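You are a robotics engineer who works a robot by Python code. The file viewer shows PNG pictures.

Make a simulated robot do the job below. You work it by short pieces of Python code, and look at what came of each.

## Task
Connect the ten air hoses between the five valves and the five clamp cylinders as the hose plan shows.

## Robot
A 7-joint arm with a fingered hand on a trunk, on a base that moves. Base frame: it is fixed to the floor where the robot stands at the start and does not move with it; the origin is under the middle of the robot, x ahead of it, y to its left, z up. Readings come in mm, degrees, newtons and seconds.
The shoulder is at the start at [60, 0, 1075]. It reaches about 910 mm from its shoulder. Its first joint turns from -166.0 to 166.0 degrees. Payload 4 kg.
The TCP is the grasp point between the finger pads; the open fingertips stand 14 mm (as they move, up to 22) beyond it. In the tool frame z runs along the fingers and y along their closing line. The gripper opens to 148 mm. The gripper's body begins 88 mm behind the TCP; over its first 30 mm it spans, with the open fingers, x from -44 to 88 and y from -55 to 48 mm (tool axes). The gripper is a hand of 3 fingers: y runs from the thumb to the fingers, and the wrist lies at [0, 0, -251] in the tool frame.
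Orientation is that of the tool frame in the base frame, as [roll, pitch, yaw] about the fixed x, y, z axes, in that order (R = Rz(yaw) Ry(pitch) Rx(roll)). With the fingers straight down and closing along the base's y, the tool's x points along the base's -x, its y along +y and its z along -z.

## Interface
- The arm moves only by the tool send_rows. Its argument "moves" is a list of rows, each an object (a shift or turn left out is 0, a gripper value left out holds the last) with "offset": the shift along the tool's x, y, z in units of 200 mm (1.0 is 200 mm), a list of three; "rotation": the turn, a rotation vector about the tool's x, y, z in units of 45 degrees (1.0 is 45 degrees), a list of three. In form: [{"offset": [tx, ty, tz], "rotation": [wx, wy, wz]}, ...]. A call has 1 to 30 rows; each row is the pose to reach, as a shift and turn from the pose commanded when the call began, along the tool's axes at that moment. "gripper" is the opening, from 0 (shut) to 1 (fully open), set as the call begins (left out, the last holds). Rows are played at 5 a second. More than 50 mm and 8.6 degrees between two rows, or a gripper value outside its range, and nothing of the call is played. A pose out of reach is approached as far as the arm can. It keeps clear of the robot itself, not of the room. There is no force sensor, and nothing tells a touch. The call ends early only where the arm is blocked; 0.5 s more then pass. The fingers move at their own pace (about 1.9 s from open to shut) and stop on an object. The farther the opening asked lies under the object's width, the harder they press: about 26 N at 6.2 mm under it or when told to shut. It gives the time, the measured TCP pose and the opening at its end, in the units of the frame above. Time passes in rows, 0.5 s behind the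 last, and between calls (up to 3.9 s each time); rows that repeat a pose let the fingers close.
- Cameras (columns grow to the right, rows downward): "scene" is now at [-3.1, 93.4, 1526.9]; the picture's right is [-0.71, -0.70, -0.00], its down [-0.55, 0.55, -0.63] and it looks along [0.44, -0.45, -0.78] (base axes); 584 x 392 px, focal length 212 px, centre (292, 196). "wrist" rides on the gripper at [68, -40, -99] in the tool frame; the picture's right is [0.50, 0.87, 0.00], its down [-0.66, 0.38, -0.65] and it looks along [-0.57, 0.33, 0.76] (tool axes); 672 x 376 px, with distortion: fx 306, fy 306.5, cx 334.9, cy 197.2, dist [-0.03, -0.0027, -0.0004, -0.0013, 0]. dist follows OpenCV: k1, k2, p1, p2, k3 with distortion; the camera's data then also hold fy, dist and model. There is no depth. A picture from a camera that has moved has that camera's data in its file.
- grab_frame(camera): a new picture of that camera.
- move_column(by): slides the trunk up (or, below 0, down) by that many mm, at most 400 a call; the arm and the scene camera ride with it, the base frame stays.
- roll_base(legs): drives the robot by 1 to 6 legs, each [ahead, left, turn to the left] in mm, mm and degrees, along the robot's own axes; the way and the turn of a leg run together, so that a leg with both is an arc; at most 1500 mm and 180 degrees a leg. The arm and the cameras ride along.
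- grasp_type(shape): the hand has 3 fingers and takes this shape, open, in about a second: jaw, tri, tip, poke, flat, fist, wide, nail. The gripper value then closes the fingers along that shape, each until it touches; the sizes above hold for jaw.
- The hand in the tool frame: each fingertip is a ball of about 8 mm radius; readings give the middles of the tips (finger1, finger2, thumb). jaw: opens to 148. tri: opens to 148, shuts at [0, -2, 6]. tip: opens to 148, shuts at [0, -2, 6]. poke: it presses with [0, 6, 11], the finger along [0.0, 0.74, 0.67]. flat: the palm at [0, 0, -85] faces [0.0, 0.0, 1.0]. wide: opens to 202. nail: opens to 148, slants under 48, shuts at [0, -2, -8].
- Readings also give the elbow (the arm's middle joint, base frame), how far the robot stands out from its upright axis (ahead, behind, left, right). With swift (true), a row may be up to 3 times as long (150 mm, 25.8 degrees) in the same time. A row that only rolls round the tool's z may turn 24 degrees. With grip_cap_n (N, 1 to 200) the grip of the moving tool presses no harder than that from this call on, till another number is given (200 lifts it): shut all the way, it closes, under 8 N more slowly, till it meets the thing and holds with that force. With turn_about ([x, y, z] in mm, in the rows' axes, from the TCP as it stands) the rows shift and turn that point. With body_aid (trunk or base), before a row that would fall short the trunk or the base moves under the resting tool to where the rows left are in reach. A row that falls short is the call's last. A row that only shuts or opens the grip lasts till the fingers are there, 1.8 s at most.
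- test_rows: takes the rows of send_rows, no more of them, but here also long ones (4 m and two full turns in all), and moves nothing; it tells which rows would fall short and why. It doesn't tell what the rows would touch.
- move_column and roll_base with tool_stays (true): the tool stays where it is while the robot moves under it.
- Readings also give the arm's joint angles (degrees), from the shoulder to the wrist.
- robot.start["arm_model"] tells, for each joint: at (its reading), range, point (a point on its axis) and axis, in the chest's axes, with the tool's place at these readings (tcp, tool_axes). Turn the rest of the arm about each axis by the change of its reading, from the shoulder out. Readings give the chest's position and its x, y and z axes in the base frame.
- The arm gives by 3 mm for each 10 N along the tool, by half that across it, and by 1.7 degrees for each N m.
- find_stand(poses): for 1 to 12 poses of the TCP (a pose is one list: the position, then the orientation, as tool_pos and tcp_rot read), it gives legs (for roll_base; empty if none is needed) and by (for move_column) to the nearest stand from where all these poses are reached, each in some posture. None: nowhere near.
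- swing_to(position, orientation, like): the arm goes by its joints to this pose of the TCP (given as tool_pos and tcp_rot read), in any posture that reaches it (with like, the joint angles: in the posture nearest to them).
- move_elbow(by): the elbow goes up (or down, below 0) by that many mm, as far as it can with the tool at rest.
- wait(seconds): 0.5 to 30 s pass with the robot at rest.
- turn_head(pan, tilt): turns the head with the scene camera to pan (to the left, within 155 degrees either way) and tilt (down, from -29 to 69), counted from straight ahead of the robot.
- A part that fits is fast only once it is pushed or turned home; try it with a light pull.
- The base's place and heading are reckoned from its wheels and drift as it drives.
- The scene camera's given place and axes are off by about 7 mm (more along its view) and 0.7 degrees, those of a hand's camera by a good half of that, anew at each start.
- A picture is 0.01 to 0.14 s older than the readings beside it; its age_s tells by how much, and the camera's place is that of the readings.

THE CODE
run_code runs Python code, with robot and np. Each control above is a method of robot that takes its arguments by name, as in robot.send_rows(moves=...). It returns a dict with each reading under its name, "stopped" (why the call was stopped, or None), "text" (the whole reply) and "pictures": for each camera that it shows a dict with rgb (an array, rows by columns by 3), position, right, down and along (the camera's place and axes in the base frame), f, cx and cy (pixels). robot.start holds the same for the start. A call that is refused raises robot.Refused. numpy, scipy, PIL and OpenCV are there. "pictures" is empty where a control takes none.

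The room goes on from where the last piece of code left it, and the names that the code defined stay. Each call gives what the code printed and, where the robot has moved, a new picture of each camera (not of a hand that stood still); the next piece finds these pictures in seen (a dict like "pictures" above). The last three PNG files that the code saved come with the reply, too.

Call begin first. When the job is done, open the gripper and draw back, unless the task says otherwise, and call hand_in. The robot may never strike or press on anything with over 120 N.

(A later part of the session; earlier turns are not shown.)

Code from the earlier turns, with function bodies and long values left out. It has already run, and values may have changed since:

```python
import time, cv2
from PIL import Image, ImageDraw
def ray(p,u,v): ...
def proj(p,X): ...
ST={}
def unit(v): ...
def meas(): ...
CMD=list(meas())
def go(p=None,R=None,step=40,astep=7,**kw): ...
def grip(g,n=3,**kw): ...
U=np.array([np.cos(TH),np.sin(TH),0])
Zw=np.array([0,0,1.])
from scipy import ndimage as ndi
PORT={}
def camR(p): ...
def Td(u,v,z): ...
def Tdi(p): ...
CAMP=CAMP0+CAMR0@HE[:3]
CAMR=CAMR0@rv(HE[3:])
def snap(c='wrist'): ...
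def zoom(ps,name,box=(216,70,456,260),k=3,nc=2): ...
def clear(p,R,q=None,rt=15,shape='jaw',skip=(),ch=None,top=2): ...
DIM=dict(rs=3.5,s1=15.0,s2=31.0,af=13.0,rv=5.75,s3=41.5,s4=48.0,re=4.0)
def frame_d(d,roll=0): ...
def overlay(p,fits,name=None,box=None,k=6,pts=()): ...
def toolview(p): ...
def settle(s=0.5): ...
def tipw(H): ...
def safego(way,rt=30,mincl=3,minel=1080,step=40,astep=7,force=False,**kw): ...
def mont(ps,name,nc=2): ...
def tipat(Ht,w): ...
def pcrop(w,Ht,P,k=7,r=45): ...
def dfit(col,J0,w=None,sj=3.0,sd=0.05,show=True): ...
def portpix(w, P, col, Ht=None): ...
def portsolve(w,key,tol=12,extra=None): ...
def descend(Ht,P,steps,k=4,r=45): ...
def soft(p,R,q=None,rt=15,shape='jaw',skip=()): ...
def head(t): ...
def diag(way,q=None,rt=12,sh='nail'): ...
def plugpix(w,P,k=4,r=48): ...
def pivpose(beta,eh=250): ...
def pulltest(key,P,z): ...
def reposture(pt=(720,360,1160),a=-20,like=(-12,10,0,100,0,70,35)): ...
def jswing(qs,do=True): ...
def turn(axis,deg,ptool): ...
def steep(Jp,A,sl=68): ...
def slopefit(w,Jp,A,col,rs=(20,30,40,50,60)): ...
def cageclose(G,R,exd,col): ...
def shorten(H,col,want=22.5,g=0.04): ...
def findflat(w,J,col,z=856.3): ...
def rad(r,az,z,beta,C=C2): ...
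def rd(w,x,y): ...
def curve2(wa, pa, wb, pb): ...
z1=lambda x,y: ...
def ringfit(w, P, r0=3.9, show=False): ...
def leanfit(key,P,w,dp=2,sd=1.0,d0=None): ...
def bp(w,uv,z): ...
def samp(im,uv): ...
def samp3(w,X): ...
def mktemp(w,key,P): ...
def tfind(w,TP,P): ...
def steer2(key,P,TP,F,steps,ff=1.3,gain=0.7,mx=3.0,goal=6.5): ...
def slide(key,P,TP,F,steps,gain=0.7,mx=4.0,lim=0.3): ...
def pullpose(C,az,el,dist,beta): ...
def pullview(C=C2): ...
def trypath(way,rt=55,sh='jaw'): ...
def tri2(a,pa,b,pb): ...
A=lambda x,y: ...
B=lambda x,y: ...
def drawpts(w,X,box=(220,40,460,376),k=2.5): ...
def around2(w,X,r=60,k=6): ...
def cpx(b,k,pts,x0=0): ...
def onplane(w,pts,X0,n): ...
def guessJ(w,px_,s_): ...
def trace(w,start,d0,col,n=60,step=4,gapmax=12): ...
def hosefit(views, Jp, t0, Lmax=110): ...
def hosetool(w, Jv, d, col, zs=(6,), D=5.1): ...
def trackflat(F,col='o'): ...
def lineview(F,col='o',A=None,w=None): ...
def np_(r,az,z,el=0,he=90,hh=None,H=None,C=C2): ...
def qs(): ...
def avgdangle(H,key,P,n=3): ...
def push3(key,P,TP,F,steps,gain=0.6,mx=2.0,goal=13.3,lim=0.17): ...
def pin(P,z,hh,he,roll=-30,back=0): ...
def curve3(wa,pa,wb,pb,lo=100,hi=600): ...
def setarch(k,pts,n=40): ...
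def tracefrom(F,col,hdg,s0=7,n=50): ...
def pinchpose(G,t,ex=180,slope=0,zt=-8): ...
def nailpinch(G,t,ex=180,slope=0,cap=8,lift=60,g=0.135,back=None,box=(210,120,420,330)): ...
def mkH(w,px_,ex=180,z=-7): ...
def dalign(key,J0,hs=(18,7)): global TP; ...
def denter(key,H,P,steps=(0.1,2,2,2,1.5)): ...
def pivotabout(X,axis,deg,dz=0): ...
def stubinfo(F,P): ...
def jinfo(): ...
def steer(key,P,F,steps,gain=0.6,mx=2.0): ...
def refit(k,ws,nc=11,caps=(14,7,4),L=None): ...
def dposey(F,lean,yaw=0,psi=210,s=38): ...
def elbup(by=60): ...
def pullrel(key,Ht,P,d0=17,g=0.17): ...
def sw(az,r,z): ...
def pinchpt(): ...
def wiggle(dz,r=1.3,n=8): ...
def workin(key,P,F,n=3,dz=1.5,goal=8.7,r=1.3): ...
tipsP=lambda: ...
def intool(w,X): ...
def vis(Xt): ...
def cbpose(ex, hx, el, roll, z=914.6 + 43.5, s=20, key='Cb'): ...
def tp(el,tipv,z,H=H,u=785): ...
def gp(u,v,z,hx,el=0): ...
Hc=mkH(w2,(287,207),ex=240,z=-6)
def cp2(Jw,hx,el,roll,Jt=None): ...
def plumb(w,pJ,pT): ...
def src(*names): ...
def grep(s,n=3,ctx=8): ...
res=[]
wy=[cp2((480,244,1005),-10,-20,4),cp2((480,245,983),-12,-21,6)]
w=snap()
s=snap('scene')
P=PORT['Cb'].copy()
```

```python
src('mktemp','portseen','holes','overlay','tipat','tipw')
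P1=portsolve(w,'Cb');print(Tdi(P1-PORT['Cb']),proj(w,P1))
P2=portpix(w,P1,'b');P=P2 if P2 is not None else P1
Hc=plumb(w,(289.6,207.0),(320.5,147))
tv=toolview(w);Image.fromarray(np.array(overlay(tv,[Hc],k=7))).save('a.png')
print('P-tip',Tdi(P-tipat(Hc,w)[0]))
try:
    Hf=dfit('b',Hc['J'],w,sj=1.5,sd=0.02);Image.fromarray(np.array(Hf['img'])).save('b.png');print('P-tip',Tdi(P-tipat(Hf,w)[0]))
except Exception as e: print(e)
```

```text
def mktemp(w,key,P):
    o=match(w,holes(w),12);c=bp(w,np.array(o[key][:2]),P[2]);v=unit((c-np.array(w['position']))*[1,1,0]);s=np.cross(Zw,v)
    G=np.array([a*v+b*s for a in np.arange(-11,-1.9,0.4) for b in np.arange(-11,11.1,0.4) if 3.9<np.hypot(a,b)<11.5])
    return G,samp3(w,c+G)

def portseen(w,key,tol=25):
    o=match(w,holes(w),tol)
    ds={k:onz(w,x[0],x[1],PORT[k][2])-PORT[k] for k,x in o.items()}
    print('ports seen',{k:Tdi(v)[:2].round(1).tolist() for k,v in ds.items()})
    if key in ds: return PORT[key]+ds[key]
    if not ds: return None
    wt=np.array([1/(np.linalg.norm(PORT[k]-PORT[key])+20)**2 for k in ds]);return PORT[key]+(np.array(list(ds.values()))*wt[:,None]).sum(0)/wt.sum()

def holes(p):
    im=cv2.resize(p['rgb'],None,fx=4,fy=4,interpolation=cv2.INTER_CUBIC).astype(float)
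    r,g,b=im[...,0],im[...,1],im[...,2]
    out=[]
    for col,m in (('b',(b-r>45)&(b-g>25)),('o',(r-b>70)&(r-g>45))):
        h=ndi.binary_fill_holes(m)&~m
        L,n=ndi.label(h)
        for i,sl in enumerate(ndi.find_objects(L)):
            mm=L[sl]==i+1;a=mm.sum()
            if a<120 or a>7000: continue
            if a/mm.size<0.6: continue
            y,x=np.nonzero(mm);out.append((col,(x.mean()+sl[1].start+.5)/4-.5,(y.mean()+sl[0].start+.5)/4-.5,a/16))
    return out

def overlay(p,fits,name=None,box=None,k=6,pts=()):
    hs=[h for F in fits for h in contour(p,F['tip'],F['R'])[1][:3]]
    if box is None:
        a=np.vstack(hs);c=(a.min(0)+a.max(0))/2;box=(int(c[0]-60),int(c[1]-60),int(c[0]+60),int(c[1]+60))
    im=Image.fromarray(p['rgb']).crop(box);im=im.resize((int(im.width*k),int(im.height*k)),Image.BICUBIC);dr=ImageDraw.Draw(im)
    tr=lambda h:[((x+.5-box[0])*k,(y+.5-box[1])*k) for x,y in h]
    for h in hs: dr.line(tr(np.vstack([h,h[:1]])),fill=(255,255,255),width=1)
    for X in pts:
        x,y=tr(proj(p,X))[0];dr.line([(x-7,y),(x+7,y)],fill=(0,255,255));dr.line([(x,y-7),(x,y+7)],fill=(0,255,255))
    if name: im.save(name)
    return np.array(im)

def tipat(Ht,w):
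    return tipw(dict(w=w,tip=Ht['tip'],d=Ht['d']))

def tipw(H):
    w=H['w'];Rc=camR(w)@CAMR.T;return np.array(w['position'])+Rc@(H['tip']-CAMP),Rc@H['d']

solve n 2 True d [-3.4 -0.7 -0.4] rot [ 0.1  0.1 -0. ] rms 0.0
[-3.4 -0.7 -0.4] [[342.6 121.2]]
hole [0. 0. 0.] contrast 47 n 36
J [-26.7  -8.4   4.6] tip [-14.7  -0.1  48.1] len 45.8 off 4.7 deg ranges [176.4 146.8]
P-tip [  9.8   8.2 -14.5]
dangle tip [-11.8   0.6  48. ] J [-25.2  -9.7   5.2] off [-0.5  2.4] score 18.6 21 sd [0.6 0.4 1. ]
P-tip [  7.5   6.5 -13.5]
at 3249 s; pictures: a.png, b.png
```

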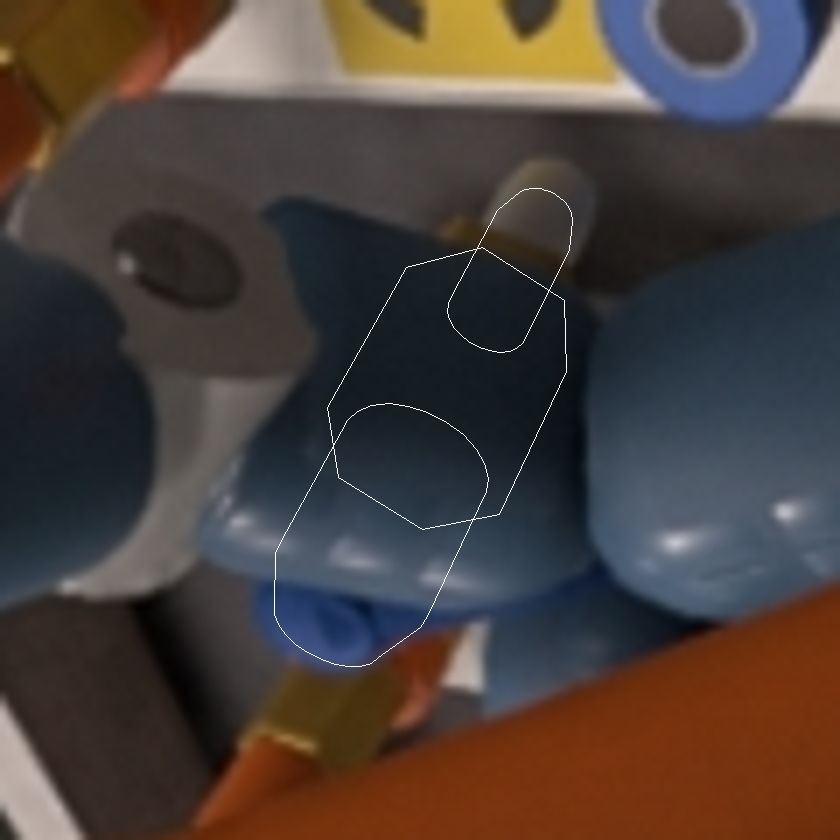

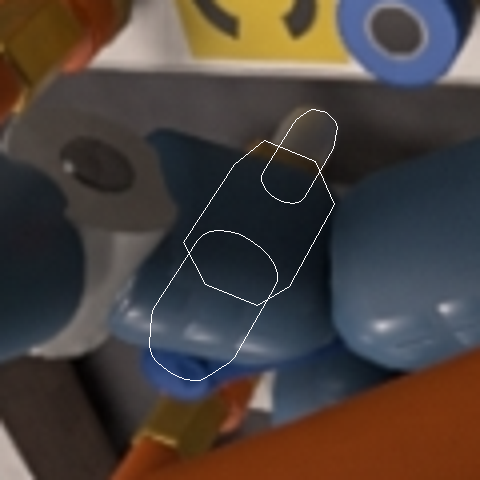

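```python
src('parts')
g=unit(-(camR(w)@CAMR.T)[2]);rJ=rd(tv,289.6,207.0);ims=[]
for rg in (122,129,136):
    J_=CAMP+rJ*rg;Hh=dict(J=J_,tip=J_+46*g,d=g,R=frame_d(g,0),w=w);ims.append(overlay(tv,[Hh],box=(270,120,350,225),k=6));print(J_.round(1),proj(tv,Hh['tip']),Tdi(P-tipat(Hh,w)[0]))
mont(ims,'a.png',3)
im=w['rgb'][120:170,295:345].astype(float);im=np.clip((im-30)*2.6,0,255).astype(np.uint8);Image.fromarray(im).resize((800,800),Image.BICUBIC).save('b.png')
```

```text
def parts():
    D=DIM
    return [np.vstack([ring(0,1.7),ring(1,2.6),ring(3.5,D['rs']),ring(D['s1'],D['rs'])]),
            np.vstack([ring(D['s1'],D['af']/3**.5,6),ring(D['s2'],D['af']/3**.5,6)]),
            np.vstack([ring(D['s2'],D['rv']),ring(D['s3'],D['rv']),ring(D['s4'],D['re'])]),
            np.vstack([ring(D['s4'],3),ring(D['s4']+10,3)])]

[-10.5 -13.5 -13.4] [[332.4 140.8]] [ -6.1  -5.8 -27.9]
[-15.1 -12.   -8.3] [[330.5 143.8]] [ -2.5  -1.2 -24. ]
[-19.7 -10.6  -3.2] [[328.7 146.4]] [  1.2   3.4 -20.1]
at 3249 s; pictures: a.png, b.png
```

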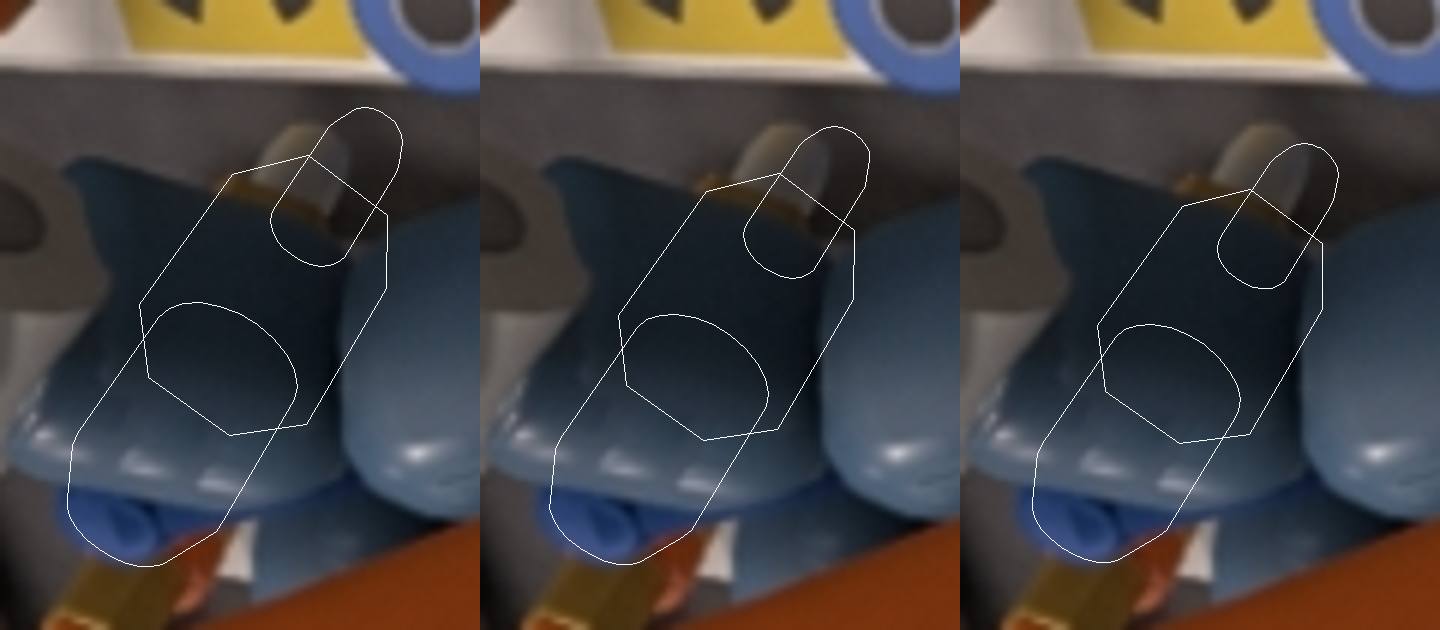

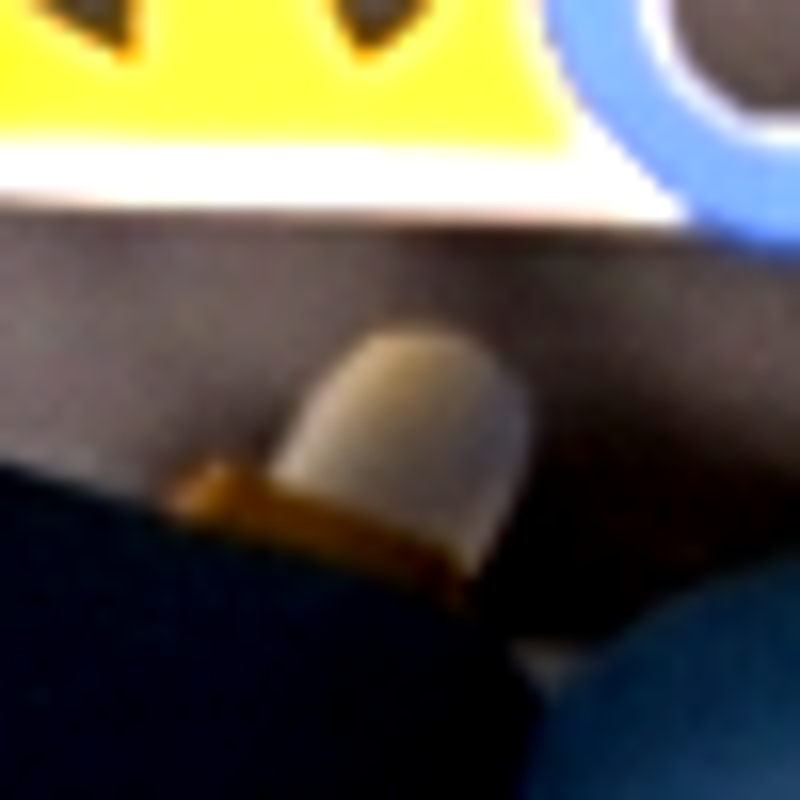

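```python
TP=mktemp(w,'Cb',P);PCb=P.copy()
Hc['J']=CAMP+rJ*129
wy=[cp2((479,244,978),-14,-13,9)];diag(wy);safego(wy,12,step=5,astep=2);settle(1.5);print(ST['finger_gap'],Tdi(meas()[0]-CMD[0]))
def plumbchk(w,pJ,rgs=(123,129,135)):
    tv=toolview(w);g=unit(-(camR(w)@CAMR.T)[2]);rJ=rd(tv,*pJ);ims=[]
    for rg in rgs:
        J_=CAMP+rJ*rg;Hh=dict(J=J_,tip=J_+46*g,d=g,R=frame_d(g,0),w=w);ims.append(overlay(tv,[Hh],box=(270,110,350,225),k=6));print(J_.round(1),proj(tv,Hh['tip']),Tdi(P-tipat(Hh,w)[0]))
    mont(ims,'a.png',3)
w=snap();plumbchk(w,(289.6,207.0));print(Tdi(tfind(w,TP,P)-P))
im=w['rgb'][115:165,290:340].astype(float);im=np.clip((im-20)*1.8,0,255).astype(np.uint8);Image.fromarray(im).resize((800,800),Image.BICUBIC).save('b.png')
```

```text
[495. 246. 965.] wr [ 559.  270. 1206.] [11, 36, 5, 98, -26, 41, -35] err 0 (33.7, '3o', 5) [(1, 'Do2o', 35), (31, 'Co5o', 36)]
err 0 marg 49(q4) q [11, 36, 5, 98, -26, 41, -35] clear (33.2, '3o', 6) at 0/2 soft (1, 'Do2o', 35) elb 1403
2.9 [0.3 1.1 1.9]
[-11.1 -13.3 -12.7] [[319.5 135.2]] [ -4.4  -3.7 -23.3]
[-15.1 -12.   -8.3] [[318.4 137.9]] [ -1.6   0.5 -19.9]
[-19.  -10.8  -4. ] [[317.3 140.4]] [  1.1   4.6 -16.6]
[port [ 1.3 -0.6] ncc 0.97] [ 1.3 -0.6  0. ]
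at 3255 s; pictures: scene, wrist, a.png, b.png
```

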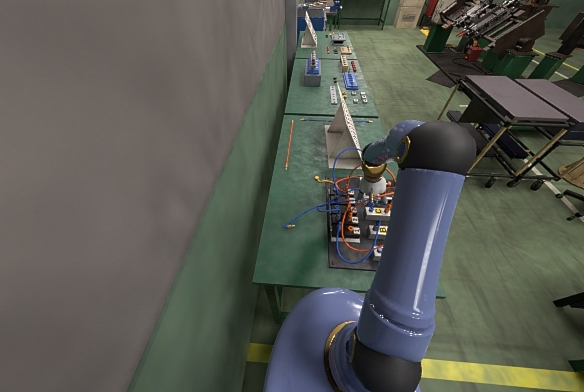

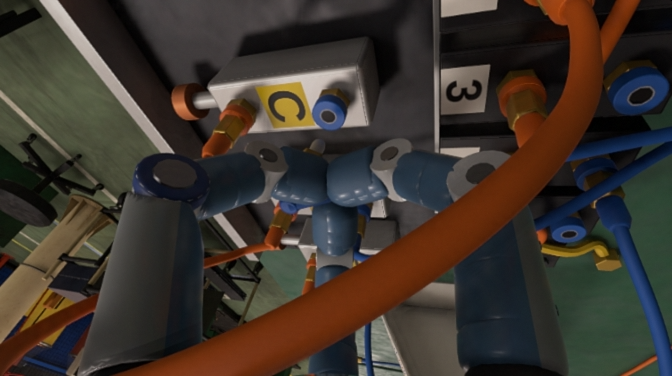

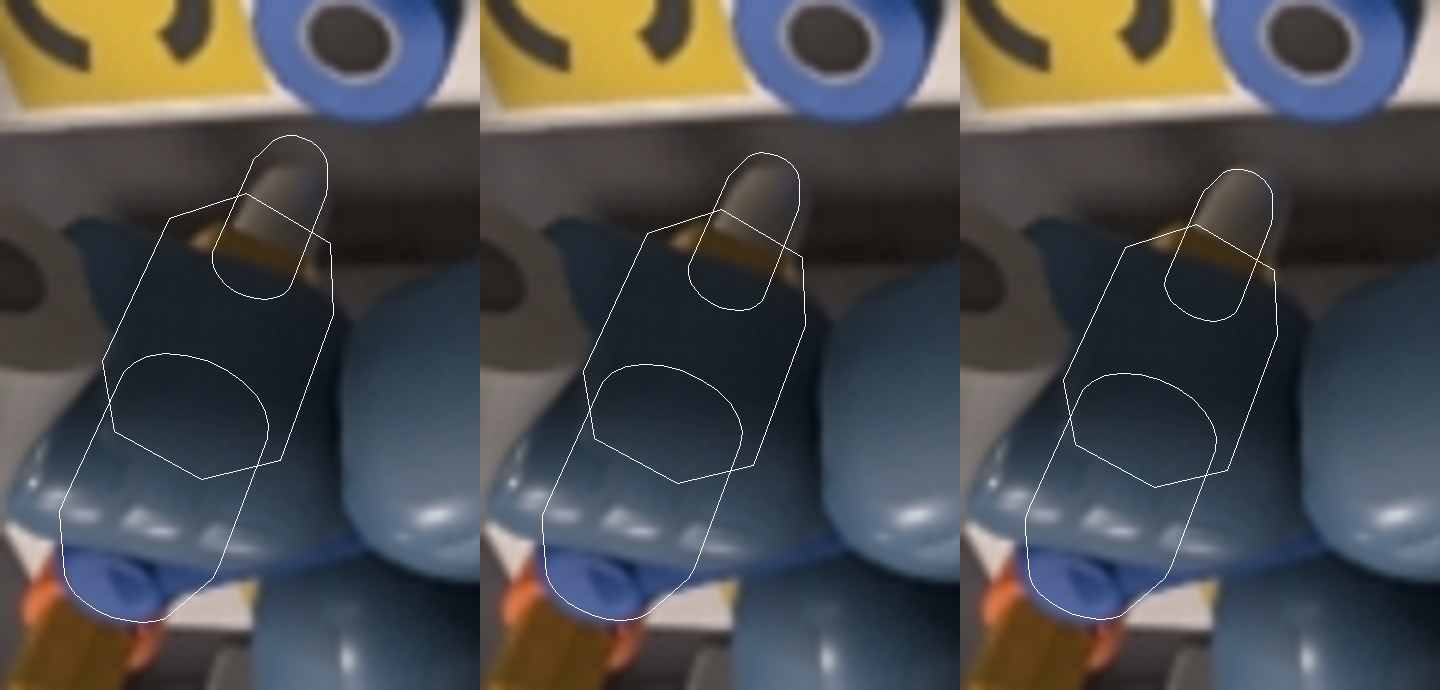

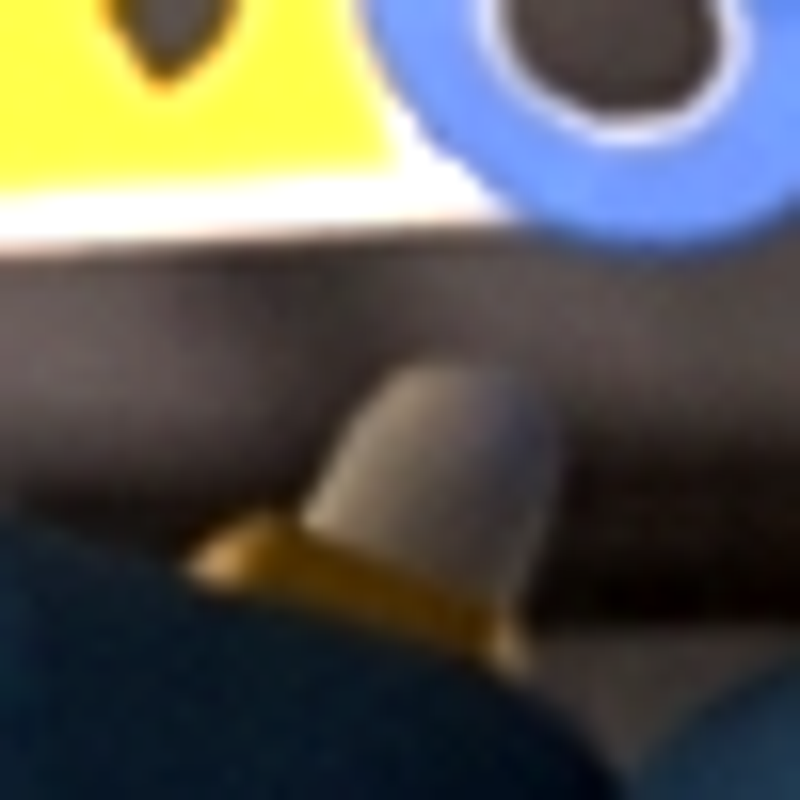

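```python
def mkD(w,pJ,pT,rg=130):
    tv=toolview(w);J_=CAMP+rd(tv,*pJ)*rg;r=rd(tv,*pT);b=r@(J_-CAMP);c=(J_-CAMP)@(J_-CAMP)-46**2;t=CAMP+r*(b+np.sqrt(max(b*b-c,0)));d=unit(t-J_)
    H=dict(J=J_,tip=t,d=d,R=frame_d(d,0),w=w);print('J',J_.round(1),'tip',t.round(1),'lean(top)',-Tdi(tipw(H)[1])[:2]*57);return H
Hc=mkD(w,(289.6,207.0),(318.8,140.3),130.5)
Pr=tfind(w,TP,P);e=Pr-tipw(Hc)[0];print(Tdi(e));go(CMD[0]+[e[0],e[1],e[2]+9],step=2);settle(1.5)
w=snap();Pr=tfind(w,TP,P);e=Pr-tipat(Hc,w)[0];print(Tdi(e));i1=pcrop(w,Hc,Pr,8,36)
go(CMD[0]+[e[0],e[1],e[2]+4.5],step=1.5);settle(1.5)
w=snap();Pr=tfind(w,TP,P);e=Pr-tipat(Hc,w)[0];print(Tdi(e),ST['finger_gap']);mont([i1,pcrop(w,Hc,Pr,8,36)],'a.png',2)
```

```text
J [-16.1 -11.7  -7.2] tip [-5.5 -5.6 37.1] lean(top) [-0.1  1.4]
[port [ 1.3 -0.6] ncc 0.97] [  0.3   2.  -19.1]
[port [0.2 0.7] ncc 0.91] [ 0.1  0.5 -8.8]
[port [1.1 0.5] ncc 0.87] [ 0.2 -0.  -4.7] 2.9
at 3264 s; pictures: scene, wrist, a.png
```

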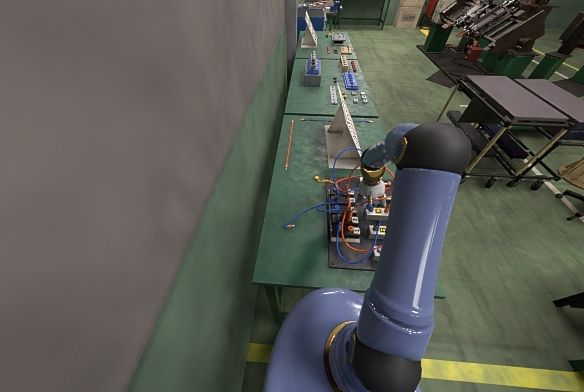

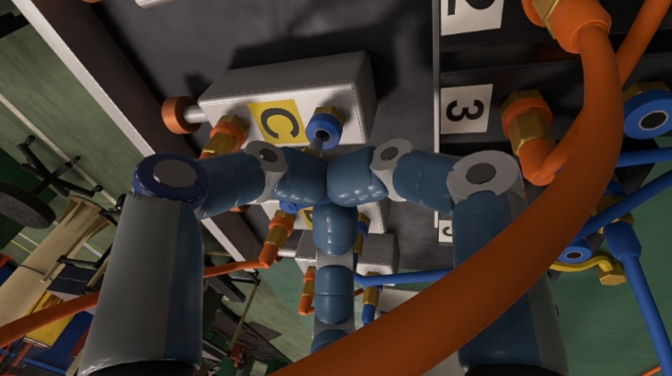

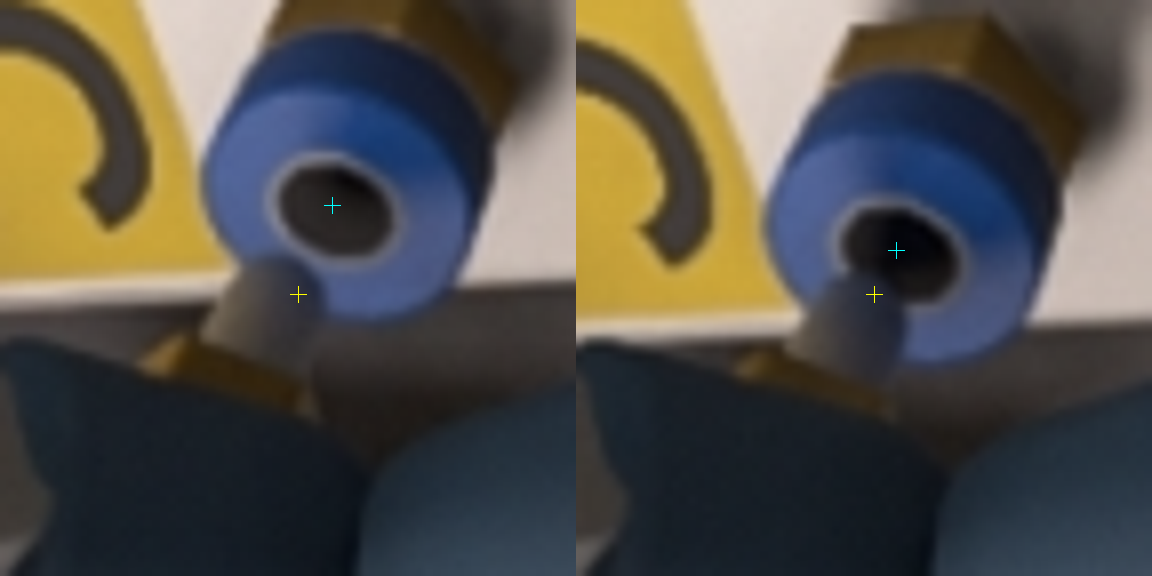

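```python
Hc=mkD(w,(289.6,207.0),(317.9,141.0),130.5)
e=Pr+0.2*U-tipat(Hc,w)[0];print(Tdi(e));go(CMD[0]+[e[0],e[1],0],step=1);settle(1.0)
descend(Hc,Pr,(2,2,2,2),k=6,r=26)
```

```text
J [-16.1 -11.7  -7.2] tip [-6.2 -5.8 37.3] lean(top) [0.7 1.9]
[ 1.1  0.4 -4.7]
cmd -0.5 meas -0.7 lag [ 0.9 -0.2  0.2] gap 2.9
cmd 1.5 meas -0.1 lag [1.6 0.7 1.6] gap 2.9
cmd 3.5 meas 2.0 lag [ 0.6 -0.2  1.5] gap 2.9
cmd 5.5 meas 4.2 lag [ 1.1 -0.1  1.3] gap 2.8
at 3270 s; pictures: scene, wrist, a.png
```

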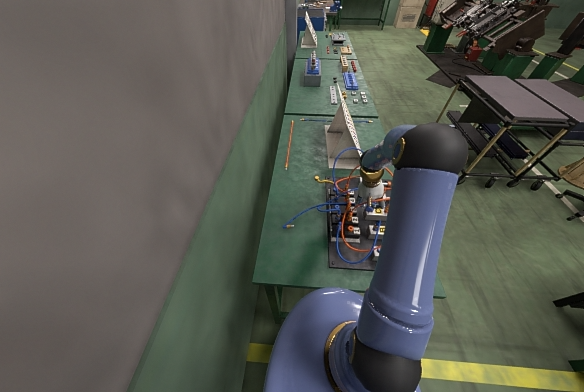

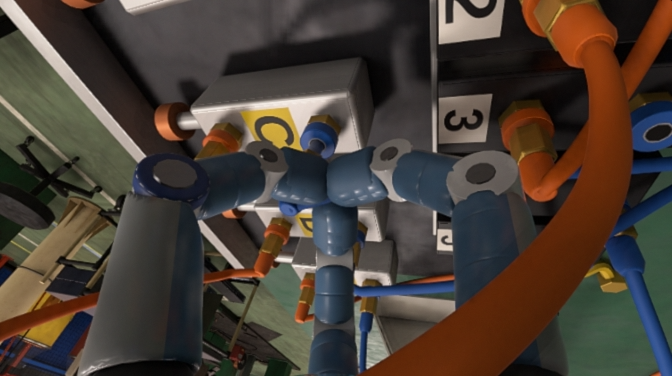

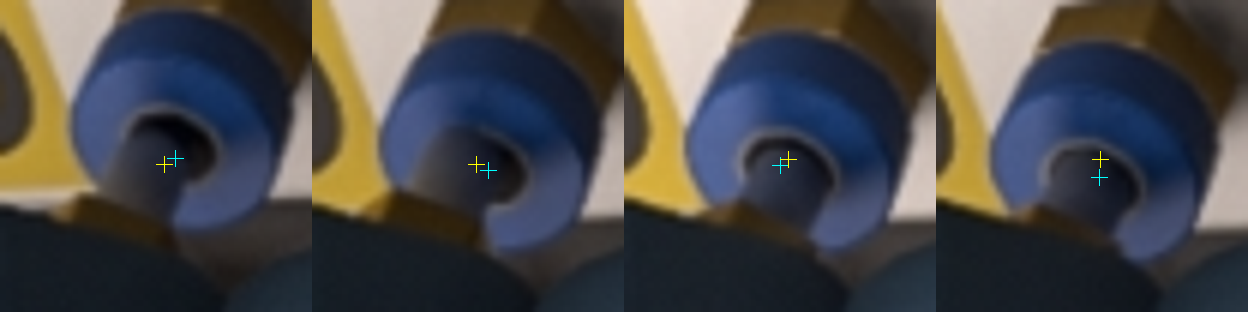

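```python
def jlean(w,P,pJ=(289.6,207.0),rg=130.5):
    tv=toolview(w);J_=CAMP+rd(tv,*pJ)*rg;Jw=tipw(dict(w=w,tip=J_,d=np.array([0,0,1.])))[0];Pq=tfind(w,TP,P);Pq=P+np.clip(Pq-P,-2,2)
    e=Jw-Pq;print('J-P',Tdi(e),'depth %.1f'%(46-np.linalg.norm(e)),'gap',ST['finger_gap'],'lag',Tdi(meas()[0]-CMD[0]));return e
def jview(w): return np.array(Image.fromarray(w['rgb']).crop((272,112,348,224)).resize((380,560),Image.BICUBIC))
P=Pr.copy();w=snap();e=jlean(w,P);ims=[jview(w)]
for i in range(2):
    wiggle(1.5,1.0);w=snap();e=jlean(w,P);ims.append(jview(w))
mont(ims,'a.png',3)
```

```text
[port [-0.9 -0.1] ncc 0.80] J-P [ 0.1  0.7 42.1] depth 3.9 gap 2.8 lag [ 1.1 -0.1  1.3]
[port [-0.7  0.6] ncc 0.79] J-P [ 0.7  1.8 40.4] depth 5.5 gap 3.1 lag [ 1.7  1.2 -0.2]
[port [-0.8  0.6] ncc 0.79] J-P [ 0.7  1.7 39.9] depth 6.0 gap 3.1 lag [1.6 1.  0.9]
at 3274 s; pictures: scene, wrist, a.png
```

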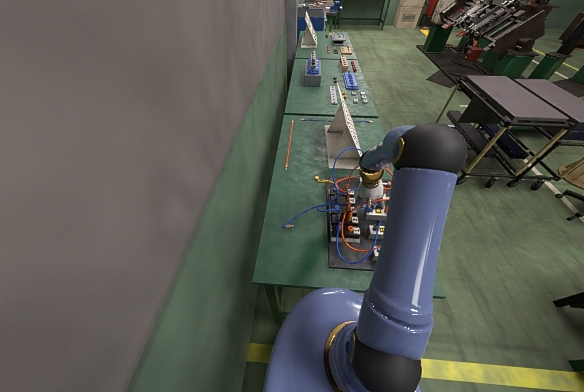

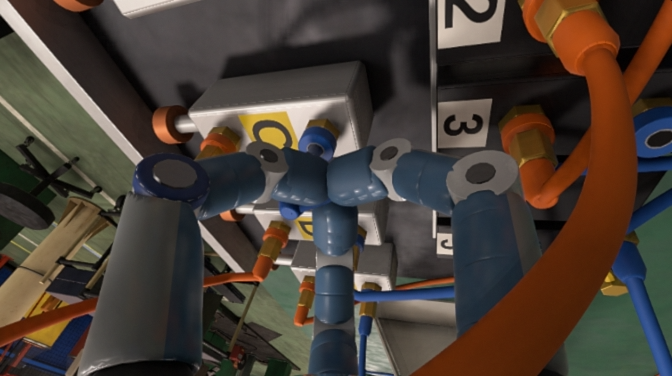

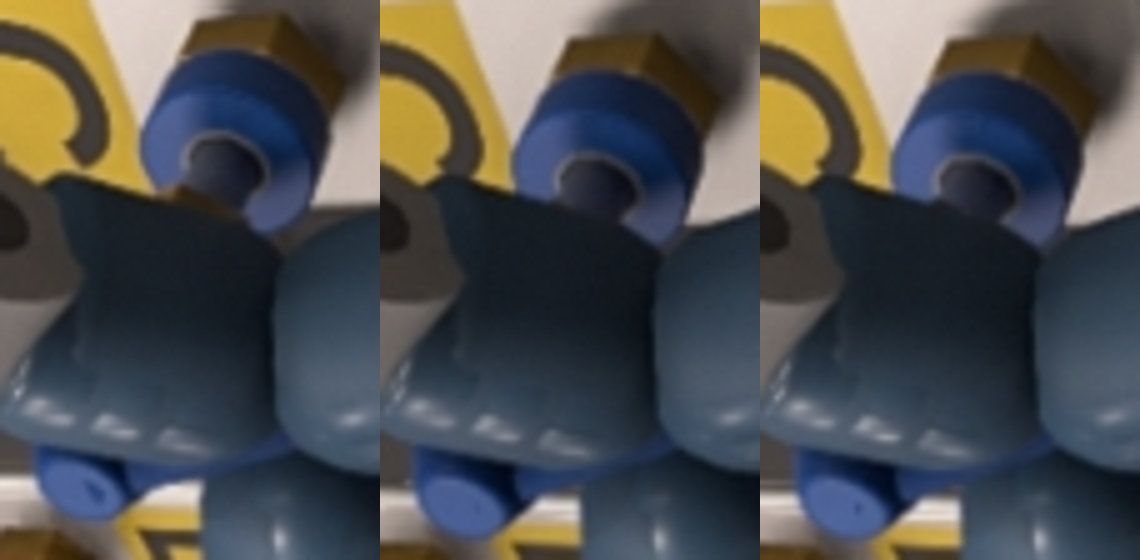

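```python
def jaxis(w,P,pJ):
    Pq=tfind(w,TP,P);Pq=P+np.clip(Pq-P,-2,2);o,d=ray(w,*pJ);x=np.linalg.lstsq(np.stack([d,-Zw],1),Pq-o,rcond=None)[0];X=o+d*x[0]
    print('on axis: height %.1f depth %.1f'%(x[1],46-x[1]),'miss',Tdi(X-Pq)[:2],'range %.1f'%(x[0]*np.linalg.norm(d)),'tool',intool(w,X).round(1));return X
X=jaxis(w,P,(290.2,212.8));print(ST['fingertips'])
X=jaxis(w,P,(290.2,212.0))
print(DIM)
zoom([w],'a.png',(265,110,365,230),8,1)
```

```text
[port [-0.8  0.6] ncc 0.79] on axis: height 41.4 depth 4.6 miss [ 0.7 -0.4] range 131.2 tool [-17.9 -10.4  -8.4]
[[6.8, 1.0, -9.8], [-10.5, 7.1, -6.6], [0.1, -9.3, -7.8]]
[port [-0.8  0.6] ncc 0.79] on axis: height 41.0 depth 5.0 miss [ 0.5 -0.4] range 131.4 tool [-17.9 -10.5  -8. ]
{'rs': 3.27, 's1': 14.1, 's2': 29.8, 'af': 12.68, 'rv': 5.66, 's3': 42.0, 's4': 46.0, 're': 3.95}
at 3274 s; pictures: a.png
```

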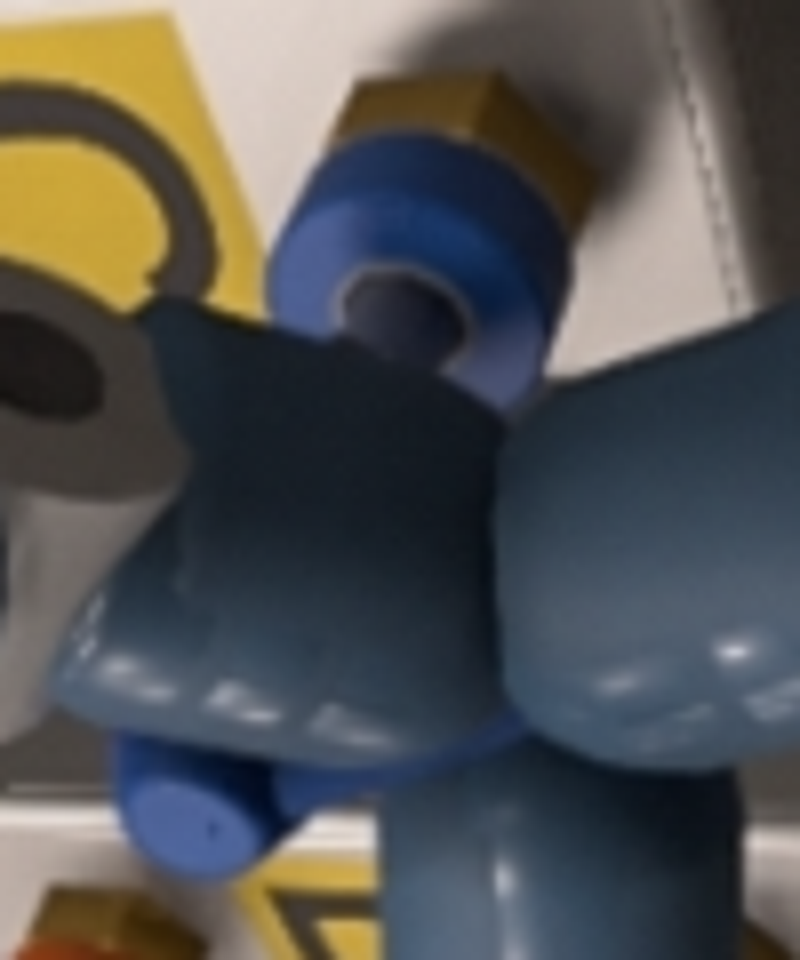

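```python
def sleevetop(w,c,r=12,col='b'):
    x0,y0=int(c[0])-r,int(c[1])-r;im=cv2.resize(w['rgb'][y0:y0+2*r+1,x0:x0+2*r+1],None,fx=4,fy=4,interpolation=cv2.INTER_CUBIC).astype(float)
    m=(im[...,2]-im[...,0]>45) if col=='b' else (im[...,0]-im[...,2]>70);v=im.sum(2)*m;th=0.8*np.percentile(v[m],90);L,n=ndi.label(v>th);i=np.argmax(ndi.sum(L>0,L,range(1,n+1)))+1
    y,x=np.nonzero(ndi.binary_fill_holes(L==i));return np.array([(x.mean()+.5)/4-.5+x0,(y.mean()+.5)/4-.5+y0]),len(x)/16
c,a=sleevetop(w,(289,213));print(c,a)
print(grip(0,n=2,grip_cap_n=12));ims=[]
for i in range(3):
    wiggle(1.5,1.2);w=snap();c,a=sleevetop(w,c);print(c.round(1),a,'gap',ST['finger_gap'],'lag',Tdi(meas()[0]-CMD[0]));X=jaxis(w,P,c);ims.append(jview(w))
    if ST['finger_gap']<2.0: break
mont(ims,'a.png',3)
```

```text
[287.9 213.1] 139.0
(2.5, [[7.7, 2.0, -10.1], [-9.9, 7.0, -8.2], [-0.8, -8.7, -7.8]])
[291.  219.1] 140.0 gap 1.8 lag [0.4 0.8 1.1]
[port [-0.5  1.3] ncc 0.77] on axis: height 41.6 depth 4.4 miss [ 2.2 -1.4] range 127.4 tool [-16.9 -10.  -12.8]
at 3277 s; pictures: scene, wrist, a.png
```

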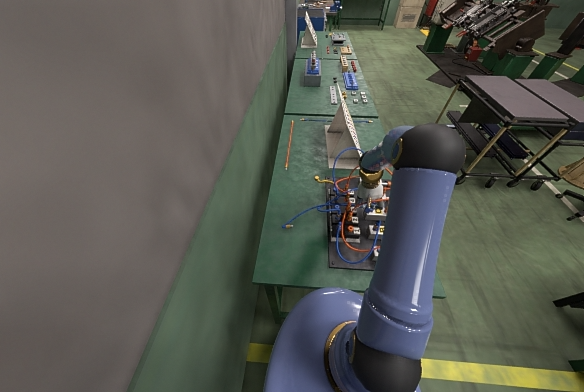

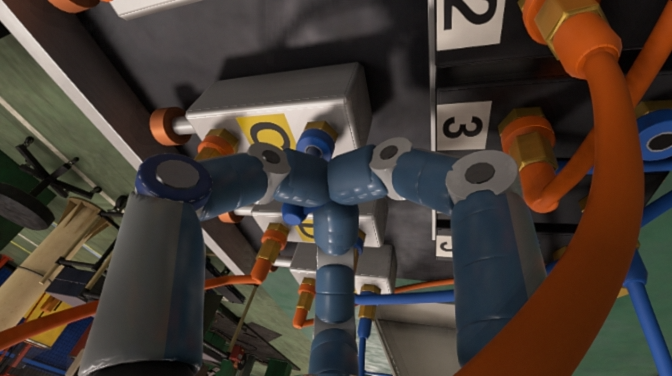

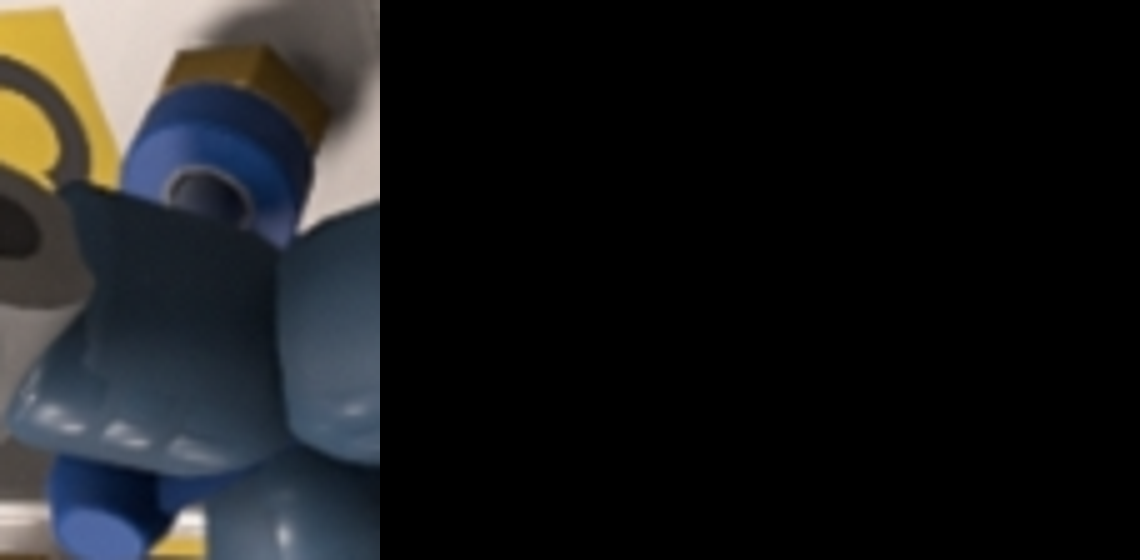

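```python
go(CMD[0]+Td(-1.6,1.8,0),step=1);ims=[]
for dz in (0.0,0.8):
    wiggle(dz,1.5);w=snap();c,a=sleevetop(w,c);print(c.round(1),a,'gap',ST['finger_gap'],ST['fingertips'],'lag',Tdi(meas()[0]-CMD[0]));X=jaxis(w,P,c);ims.append(np.array(Image.fromarray(w['rgb']).crop((268,112,352,240)).resize((504,768),Image.BICUBIC)))
    if ST['finger_gap']<1.3: break
mont(ims,'a.png',2)
```

```text
[290.7 217.9] 142.1875 gap 1.8 [[6.9, 1.4, -9.1], [-10.2, 7.1, -7.6], [0.1, -7.8, -8.2]] lag [0.6 1.9 1.6]
[port [-0.1  0.3] ncc 0.63] on axis: height 41.8 depth 4.2 miss [-0.1  0.1] range 129.4 tool [-18.   -9.8 -11.1]
[292.5 218.9] 140.0 gap 1.1 [[6.9, 1.4, -9.1], [-10.2, 7.1, -7.6], [0.1, -7.8, -8.2]] lag [1.  2.1 2.3]
[port [-0.   0.3] ncc 0.63] on axis: height 41.7 depth 4.3 miss [ 0.8 -0.5] range 129.5 tool [-18.   -9.  -11.3]
at 3282 s; pictures: scene, wrist, a.png
```

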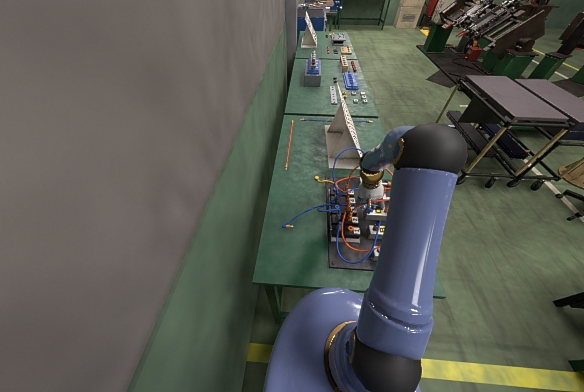

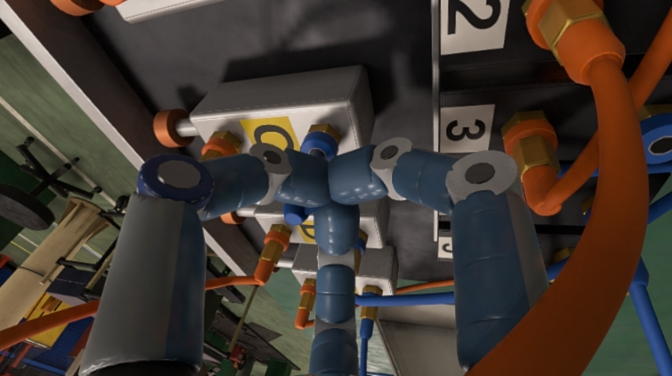

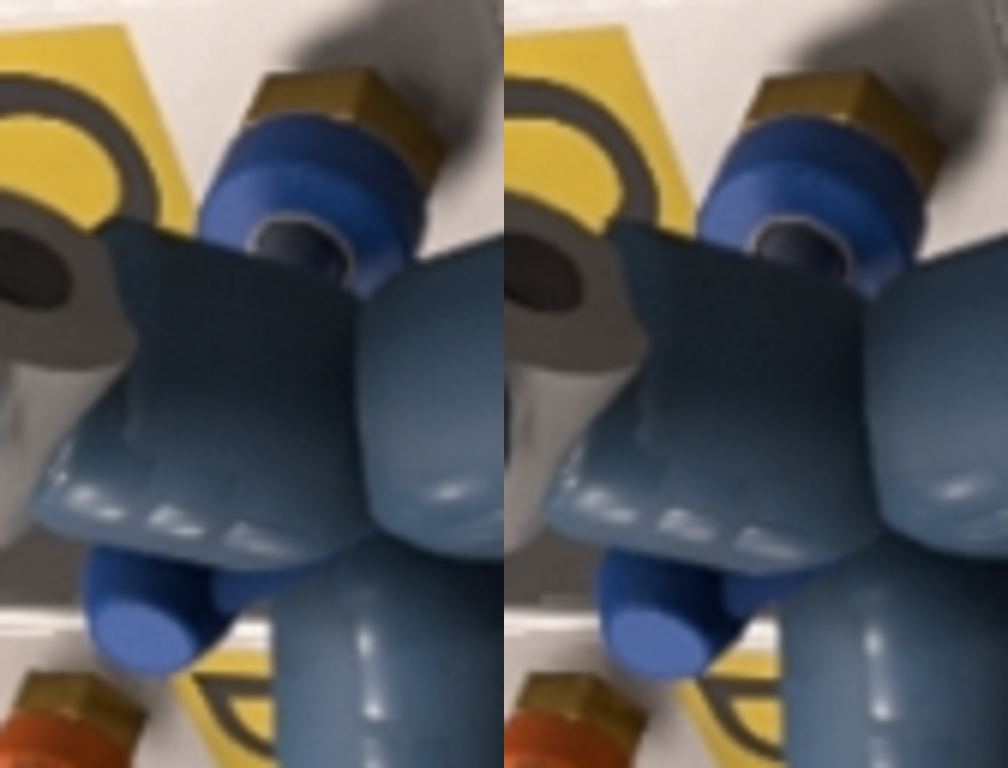

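```python
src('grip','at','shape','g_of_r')
go(CMD[0]+[0,0,1.5],step=1);print(grip(0.07,n=2));w1=snap();print(grip(0.14,n=2));settle(0.5);w=snap()
zoom([w1,w],'a.png',(240,100,400,260),4,2)
```

```text
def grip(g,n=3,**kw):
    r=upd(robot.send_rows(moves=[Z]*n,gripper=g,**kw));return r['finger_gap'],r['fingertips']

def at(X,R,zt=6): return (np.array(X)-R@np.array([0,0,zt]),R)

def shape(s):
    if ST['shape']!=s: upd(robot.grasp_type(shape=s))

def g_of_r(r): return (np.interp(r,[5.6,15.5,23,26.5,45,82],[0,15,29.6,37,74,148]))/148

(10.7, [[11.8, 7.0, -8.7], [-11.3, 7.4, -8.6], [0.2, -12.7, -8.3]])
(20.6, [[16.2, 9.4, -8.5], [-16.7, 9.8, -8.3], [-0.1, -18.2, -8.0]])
at 3285 s; pictures: scene, wrist, a.png
```

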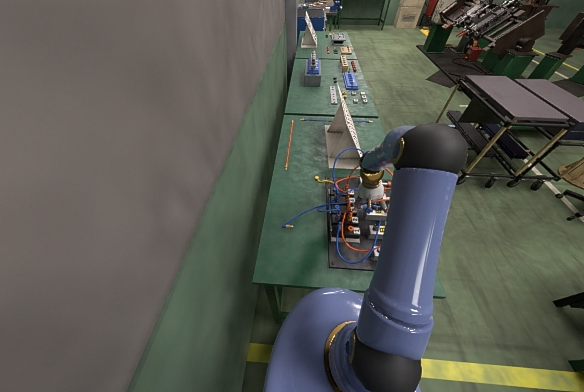

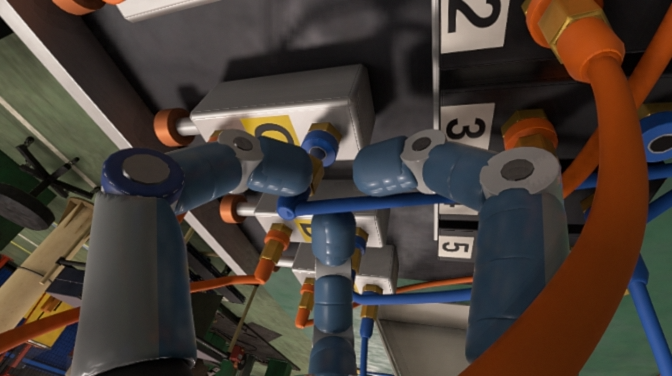

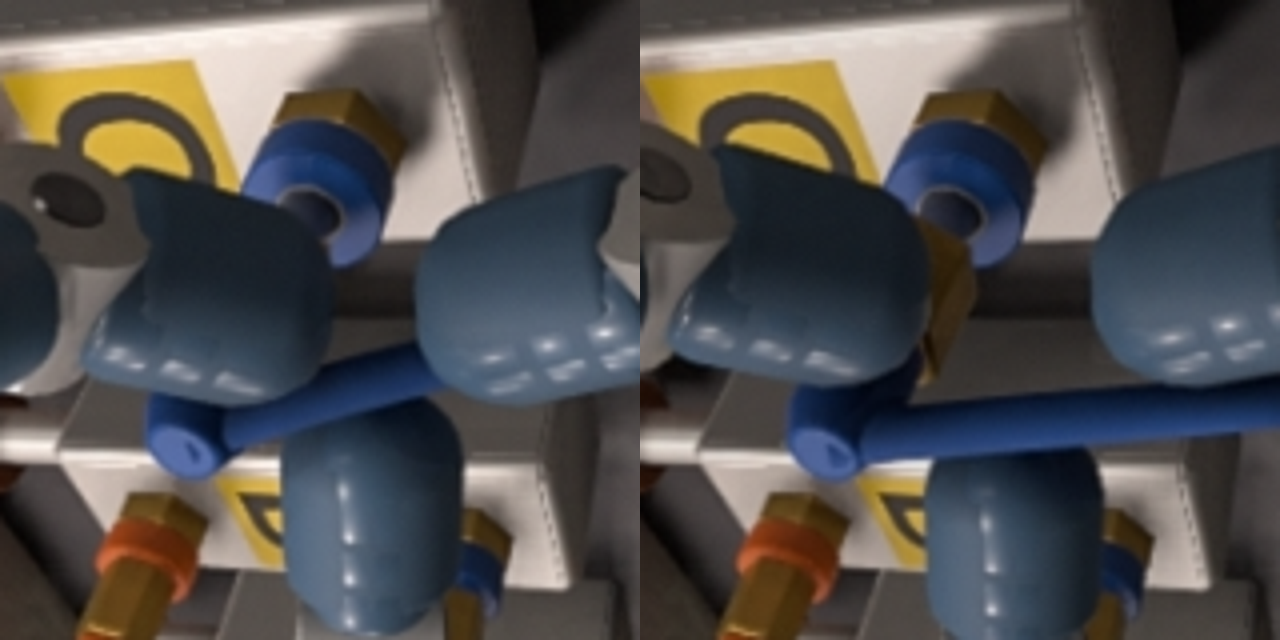

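```python
c,a=sleevetop(w,(286,213));print(c,a);X=jaxis(w,P,c)
Pq=tfind(w,TP,P);F=leanfit('Cb',Pq,w,4.3,1.5);Image.fromarray(F['img']).save('a.png')
print('now',soft(*meas(),None,20,'nail'))
def tp8(P,z,hx,el,ro,zt=-8):
    R=cbpose(240,hx,el,ro)[1];return (P+[0,0,z]-R@[0,0,zt],R)
for hx in (-40,-27,-14,0):
    for el,ro in ((-13,9),(-8,5),(-5,0),(0,0)):
        print(hx,el,ro,[soft(*tp8(P,z,hx,el,ro),None,r_,'nail')[0] for z,r_ in ((40,20),(31,20),(20,14))],clear(*tp8(P,20,hx,el,ro),None,14,'nail',skip=('Cb',),top=1))
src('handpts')
```

```text
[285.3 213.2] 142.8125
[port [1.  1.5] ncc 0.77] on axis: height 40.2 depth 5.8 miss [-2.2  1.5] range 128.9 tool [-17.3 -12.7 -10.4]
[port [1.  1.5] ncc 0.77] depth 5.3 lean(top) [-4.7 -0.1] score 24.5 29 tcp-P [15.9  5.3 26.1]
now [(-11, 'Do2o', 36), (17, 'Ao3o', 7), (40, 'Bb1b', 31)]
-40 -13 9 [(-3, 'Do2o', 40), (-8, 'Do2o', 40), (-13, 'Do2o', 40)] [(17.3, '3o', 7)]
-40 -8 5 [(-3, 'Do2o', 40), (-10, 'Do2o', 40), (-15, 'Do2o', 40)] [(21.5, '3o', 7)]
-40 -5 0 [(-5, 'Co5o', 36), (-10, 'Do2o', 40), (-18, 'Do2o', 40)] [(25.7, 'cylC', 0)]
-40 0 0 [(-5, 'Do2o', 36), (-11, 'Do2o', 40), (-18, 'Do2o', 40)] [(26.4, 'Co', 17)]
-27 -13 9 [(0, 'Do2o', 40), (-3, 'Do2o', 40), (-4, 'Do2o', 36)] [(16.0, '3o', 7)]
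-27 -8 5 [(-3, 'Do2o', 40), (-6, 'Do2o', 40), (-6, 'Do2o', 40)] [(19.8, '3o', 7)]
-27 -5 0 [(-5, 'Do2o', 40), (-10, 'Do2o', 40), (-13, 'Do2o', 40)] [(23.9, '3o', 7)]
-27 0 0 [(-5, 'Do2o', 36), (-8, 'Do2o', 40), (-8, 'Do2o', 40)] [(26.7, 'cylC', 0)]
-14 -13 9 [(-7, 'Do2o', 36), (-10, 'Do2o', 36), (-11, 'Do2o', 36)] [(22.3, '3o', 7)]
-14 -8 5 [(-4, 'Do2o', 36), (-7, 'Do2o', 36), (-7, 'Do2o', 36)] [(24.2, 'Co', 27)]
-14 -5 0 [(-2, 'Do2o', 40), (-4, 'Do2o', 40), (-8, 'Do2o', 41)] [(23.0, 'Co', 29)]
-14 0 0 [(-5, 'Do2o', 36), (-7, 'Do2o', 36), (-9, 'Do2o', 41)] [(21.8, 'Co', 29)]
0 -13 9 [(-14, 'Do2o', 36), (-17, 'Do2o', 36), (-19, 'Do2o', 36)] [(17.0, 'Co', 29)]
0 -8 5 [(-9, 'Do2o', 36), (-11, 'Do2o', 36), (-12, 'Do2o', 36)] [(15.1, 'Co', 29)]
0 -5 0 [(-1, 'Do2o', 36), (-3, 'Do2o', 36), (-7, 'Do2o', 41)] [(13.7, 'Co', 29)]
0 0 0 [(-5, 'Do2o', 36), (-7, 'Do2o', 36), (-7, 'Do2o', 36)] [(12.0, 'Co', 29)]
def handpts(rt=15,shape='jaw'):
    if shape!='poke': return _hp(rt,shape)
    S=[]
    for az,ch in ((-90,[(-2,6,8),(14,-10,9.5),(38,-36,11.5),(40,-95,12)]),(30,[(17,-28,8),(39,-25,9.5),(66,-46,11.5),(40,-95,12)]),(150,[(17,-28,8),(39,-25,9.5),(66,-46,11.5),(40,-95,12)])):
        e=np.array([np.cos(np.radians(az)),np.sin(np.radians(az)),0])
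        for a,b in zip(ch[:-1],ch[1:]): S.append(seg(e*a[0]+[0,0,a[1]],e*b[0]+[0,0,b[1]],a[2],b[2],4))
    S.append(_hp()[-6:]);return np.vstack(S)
at 3285 s; pictures: a.png
```

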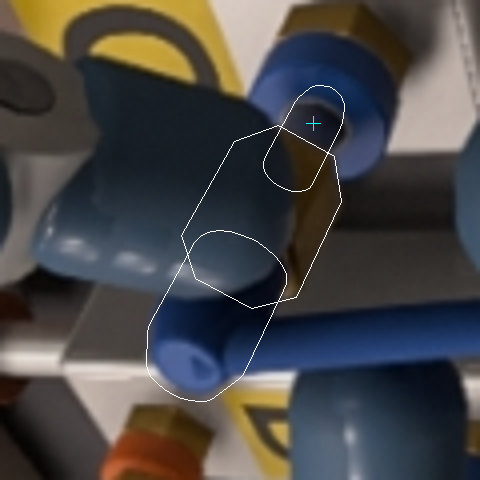

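```python
P=P+Td(0.6,1.0,0)
print(grip(0.2,n=2))
go(*tp8(P+Td(-1,0,0),35,-14,-13,9),step=4);w1=snap()
go(*tp8(P+Td(-1,0,0),34,-10,-4,1),step=3,astep=2.5);settle(0.5);w=snap()
Pq=tfind(w,TP,P);F=leanfit('Cb',P,w,4.5,1.5)
zoom([w1,w],'a.png',(240,100,420,280),4,2);Image.fromarray(F['img']).save('b.png');print(tipsP())
```

```text
(28.7, [[19.6, 11.1, -8.0], [-20.2, 10.9, -8.1], [-0.8, -22.7, -7.2]])
[port [-2.4 -4. ] ncc 0.57] depth 3.8 lean(top) [-1.8 -0.1] score 35.7 47 tcp-P [-0.8  0.5 27.4]
[[ 21.5   8.2  33.5]
 [ -4.7 -21.9  36.1]
 [-18.2  14.4  35.8]]
at 3289 s; pictures: scene, wrist, a.png, b.png
```

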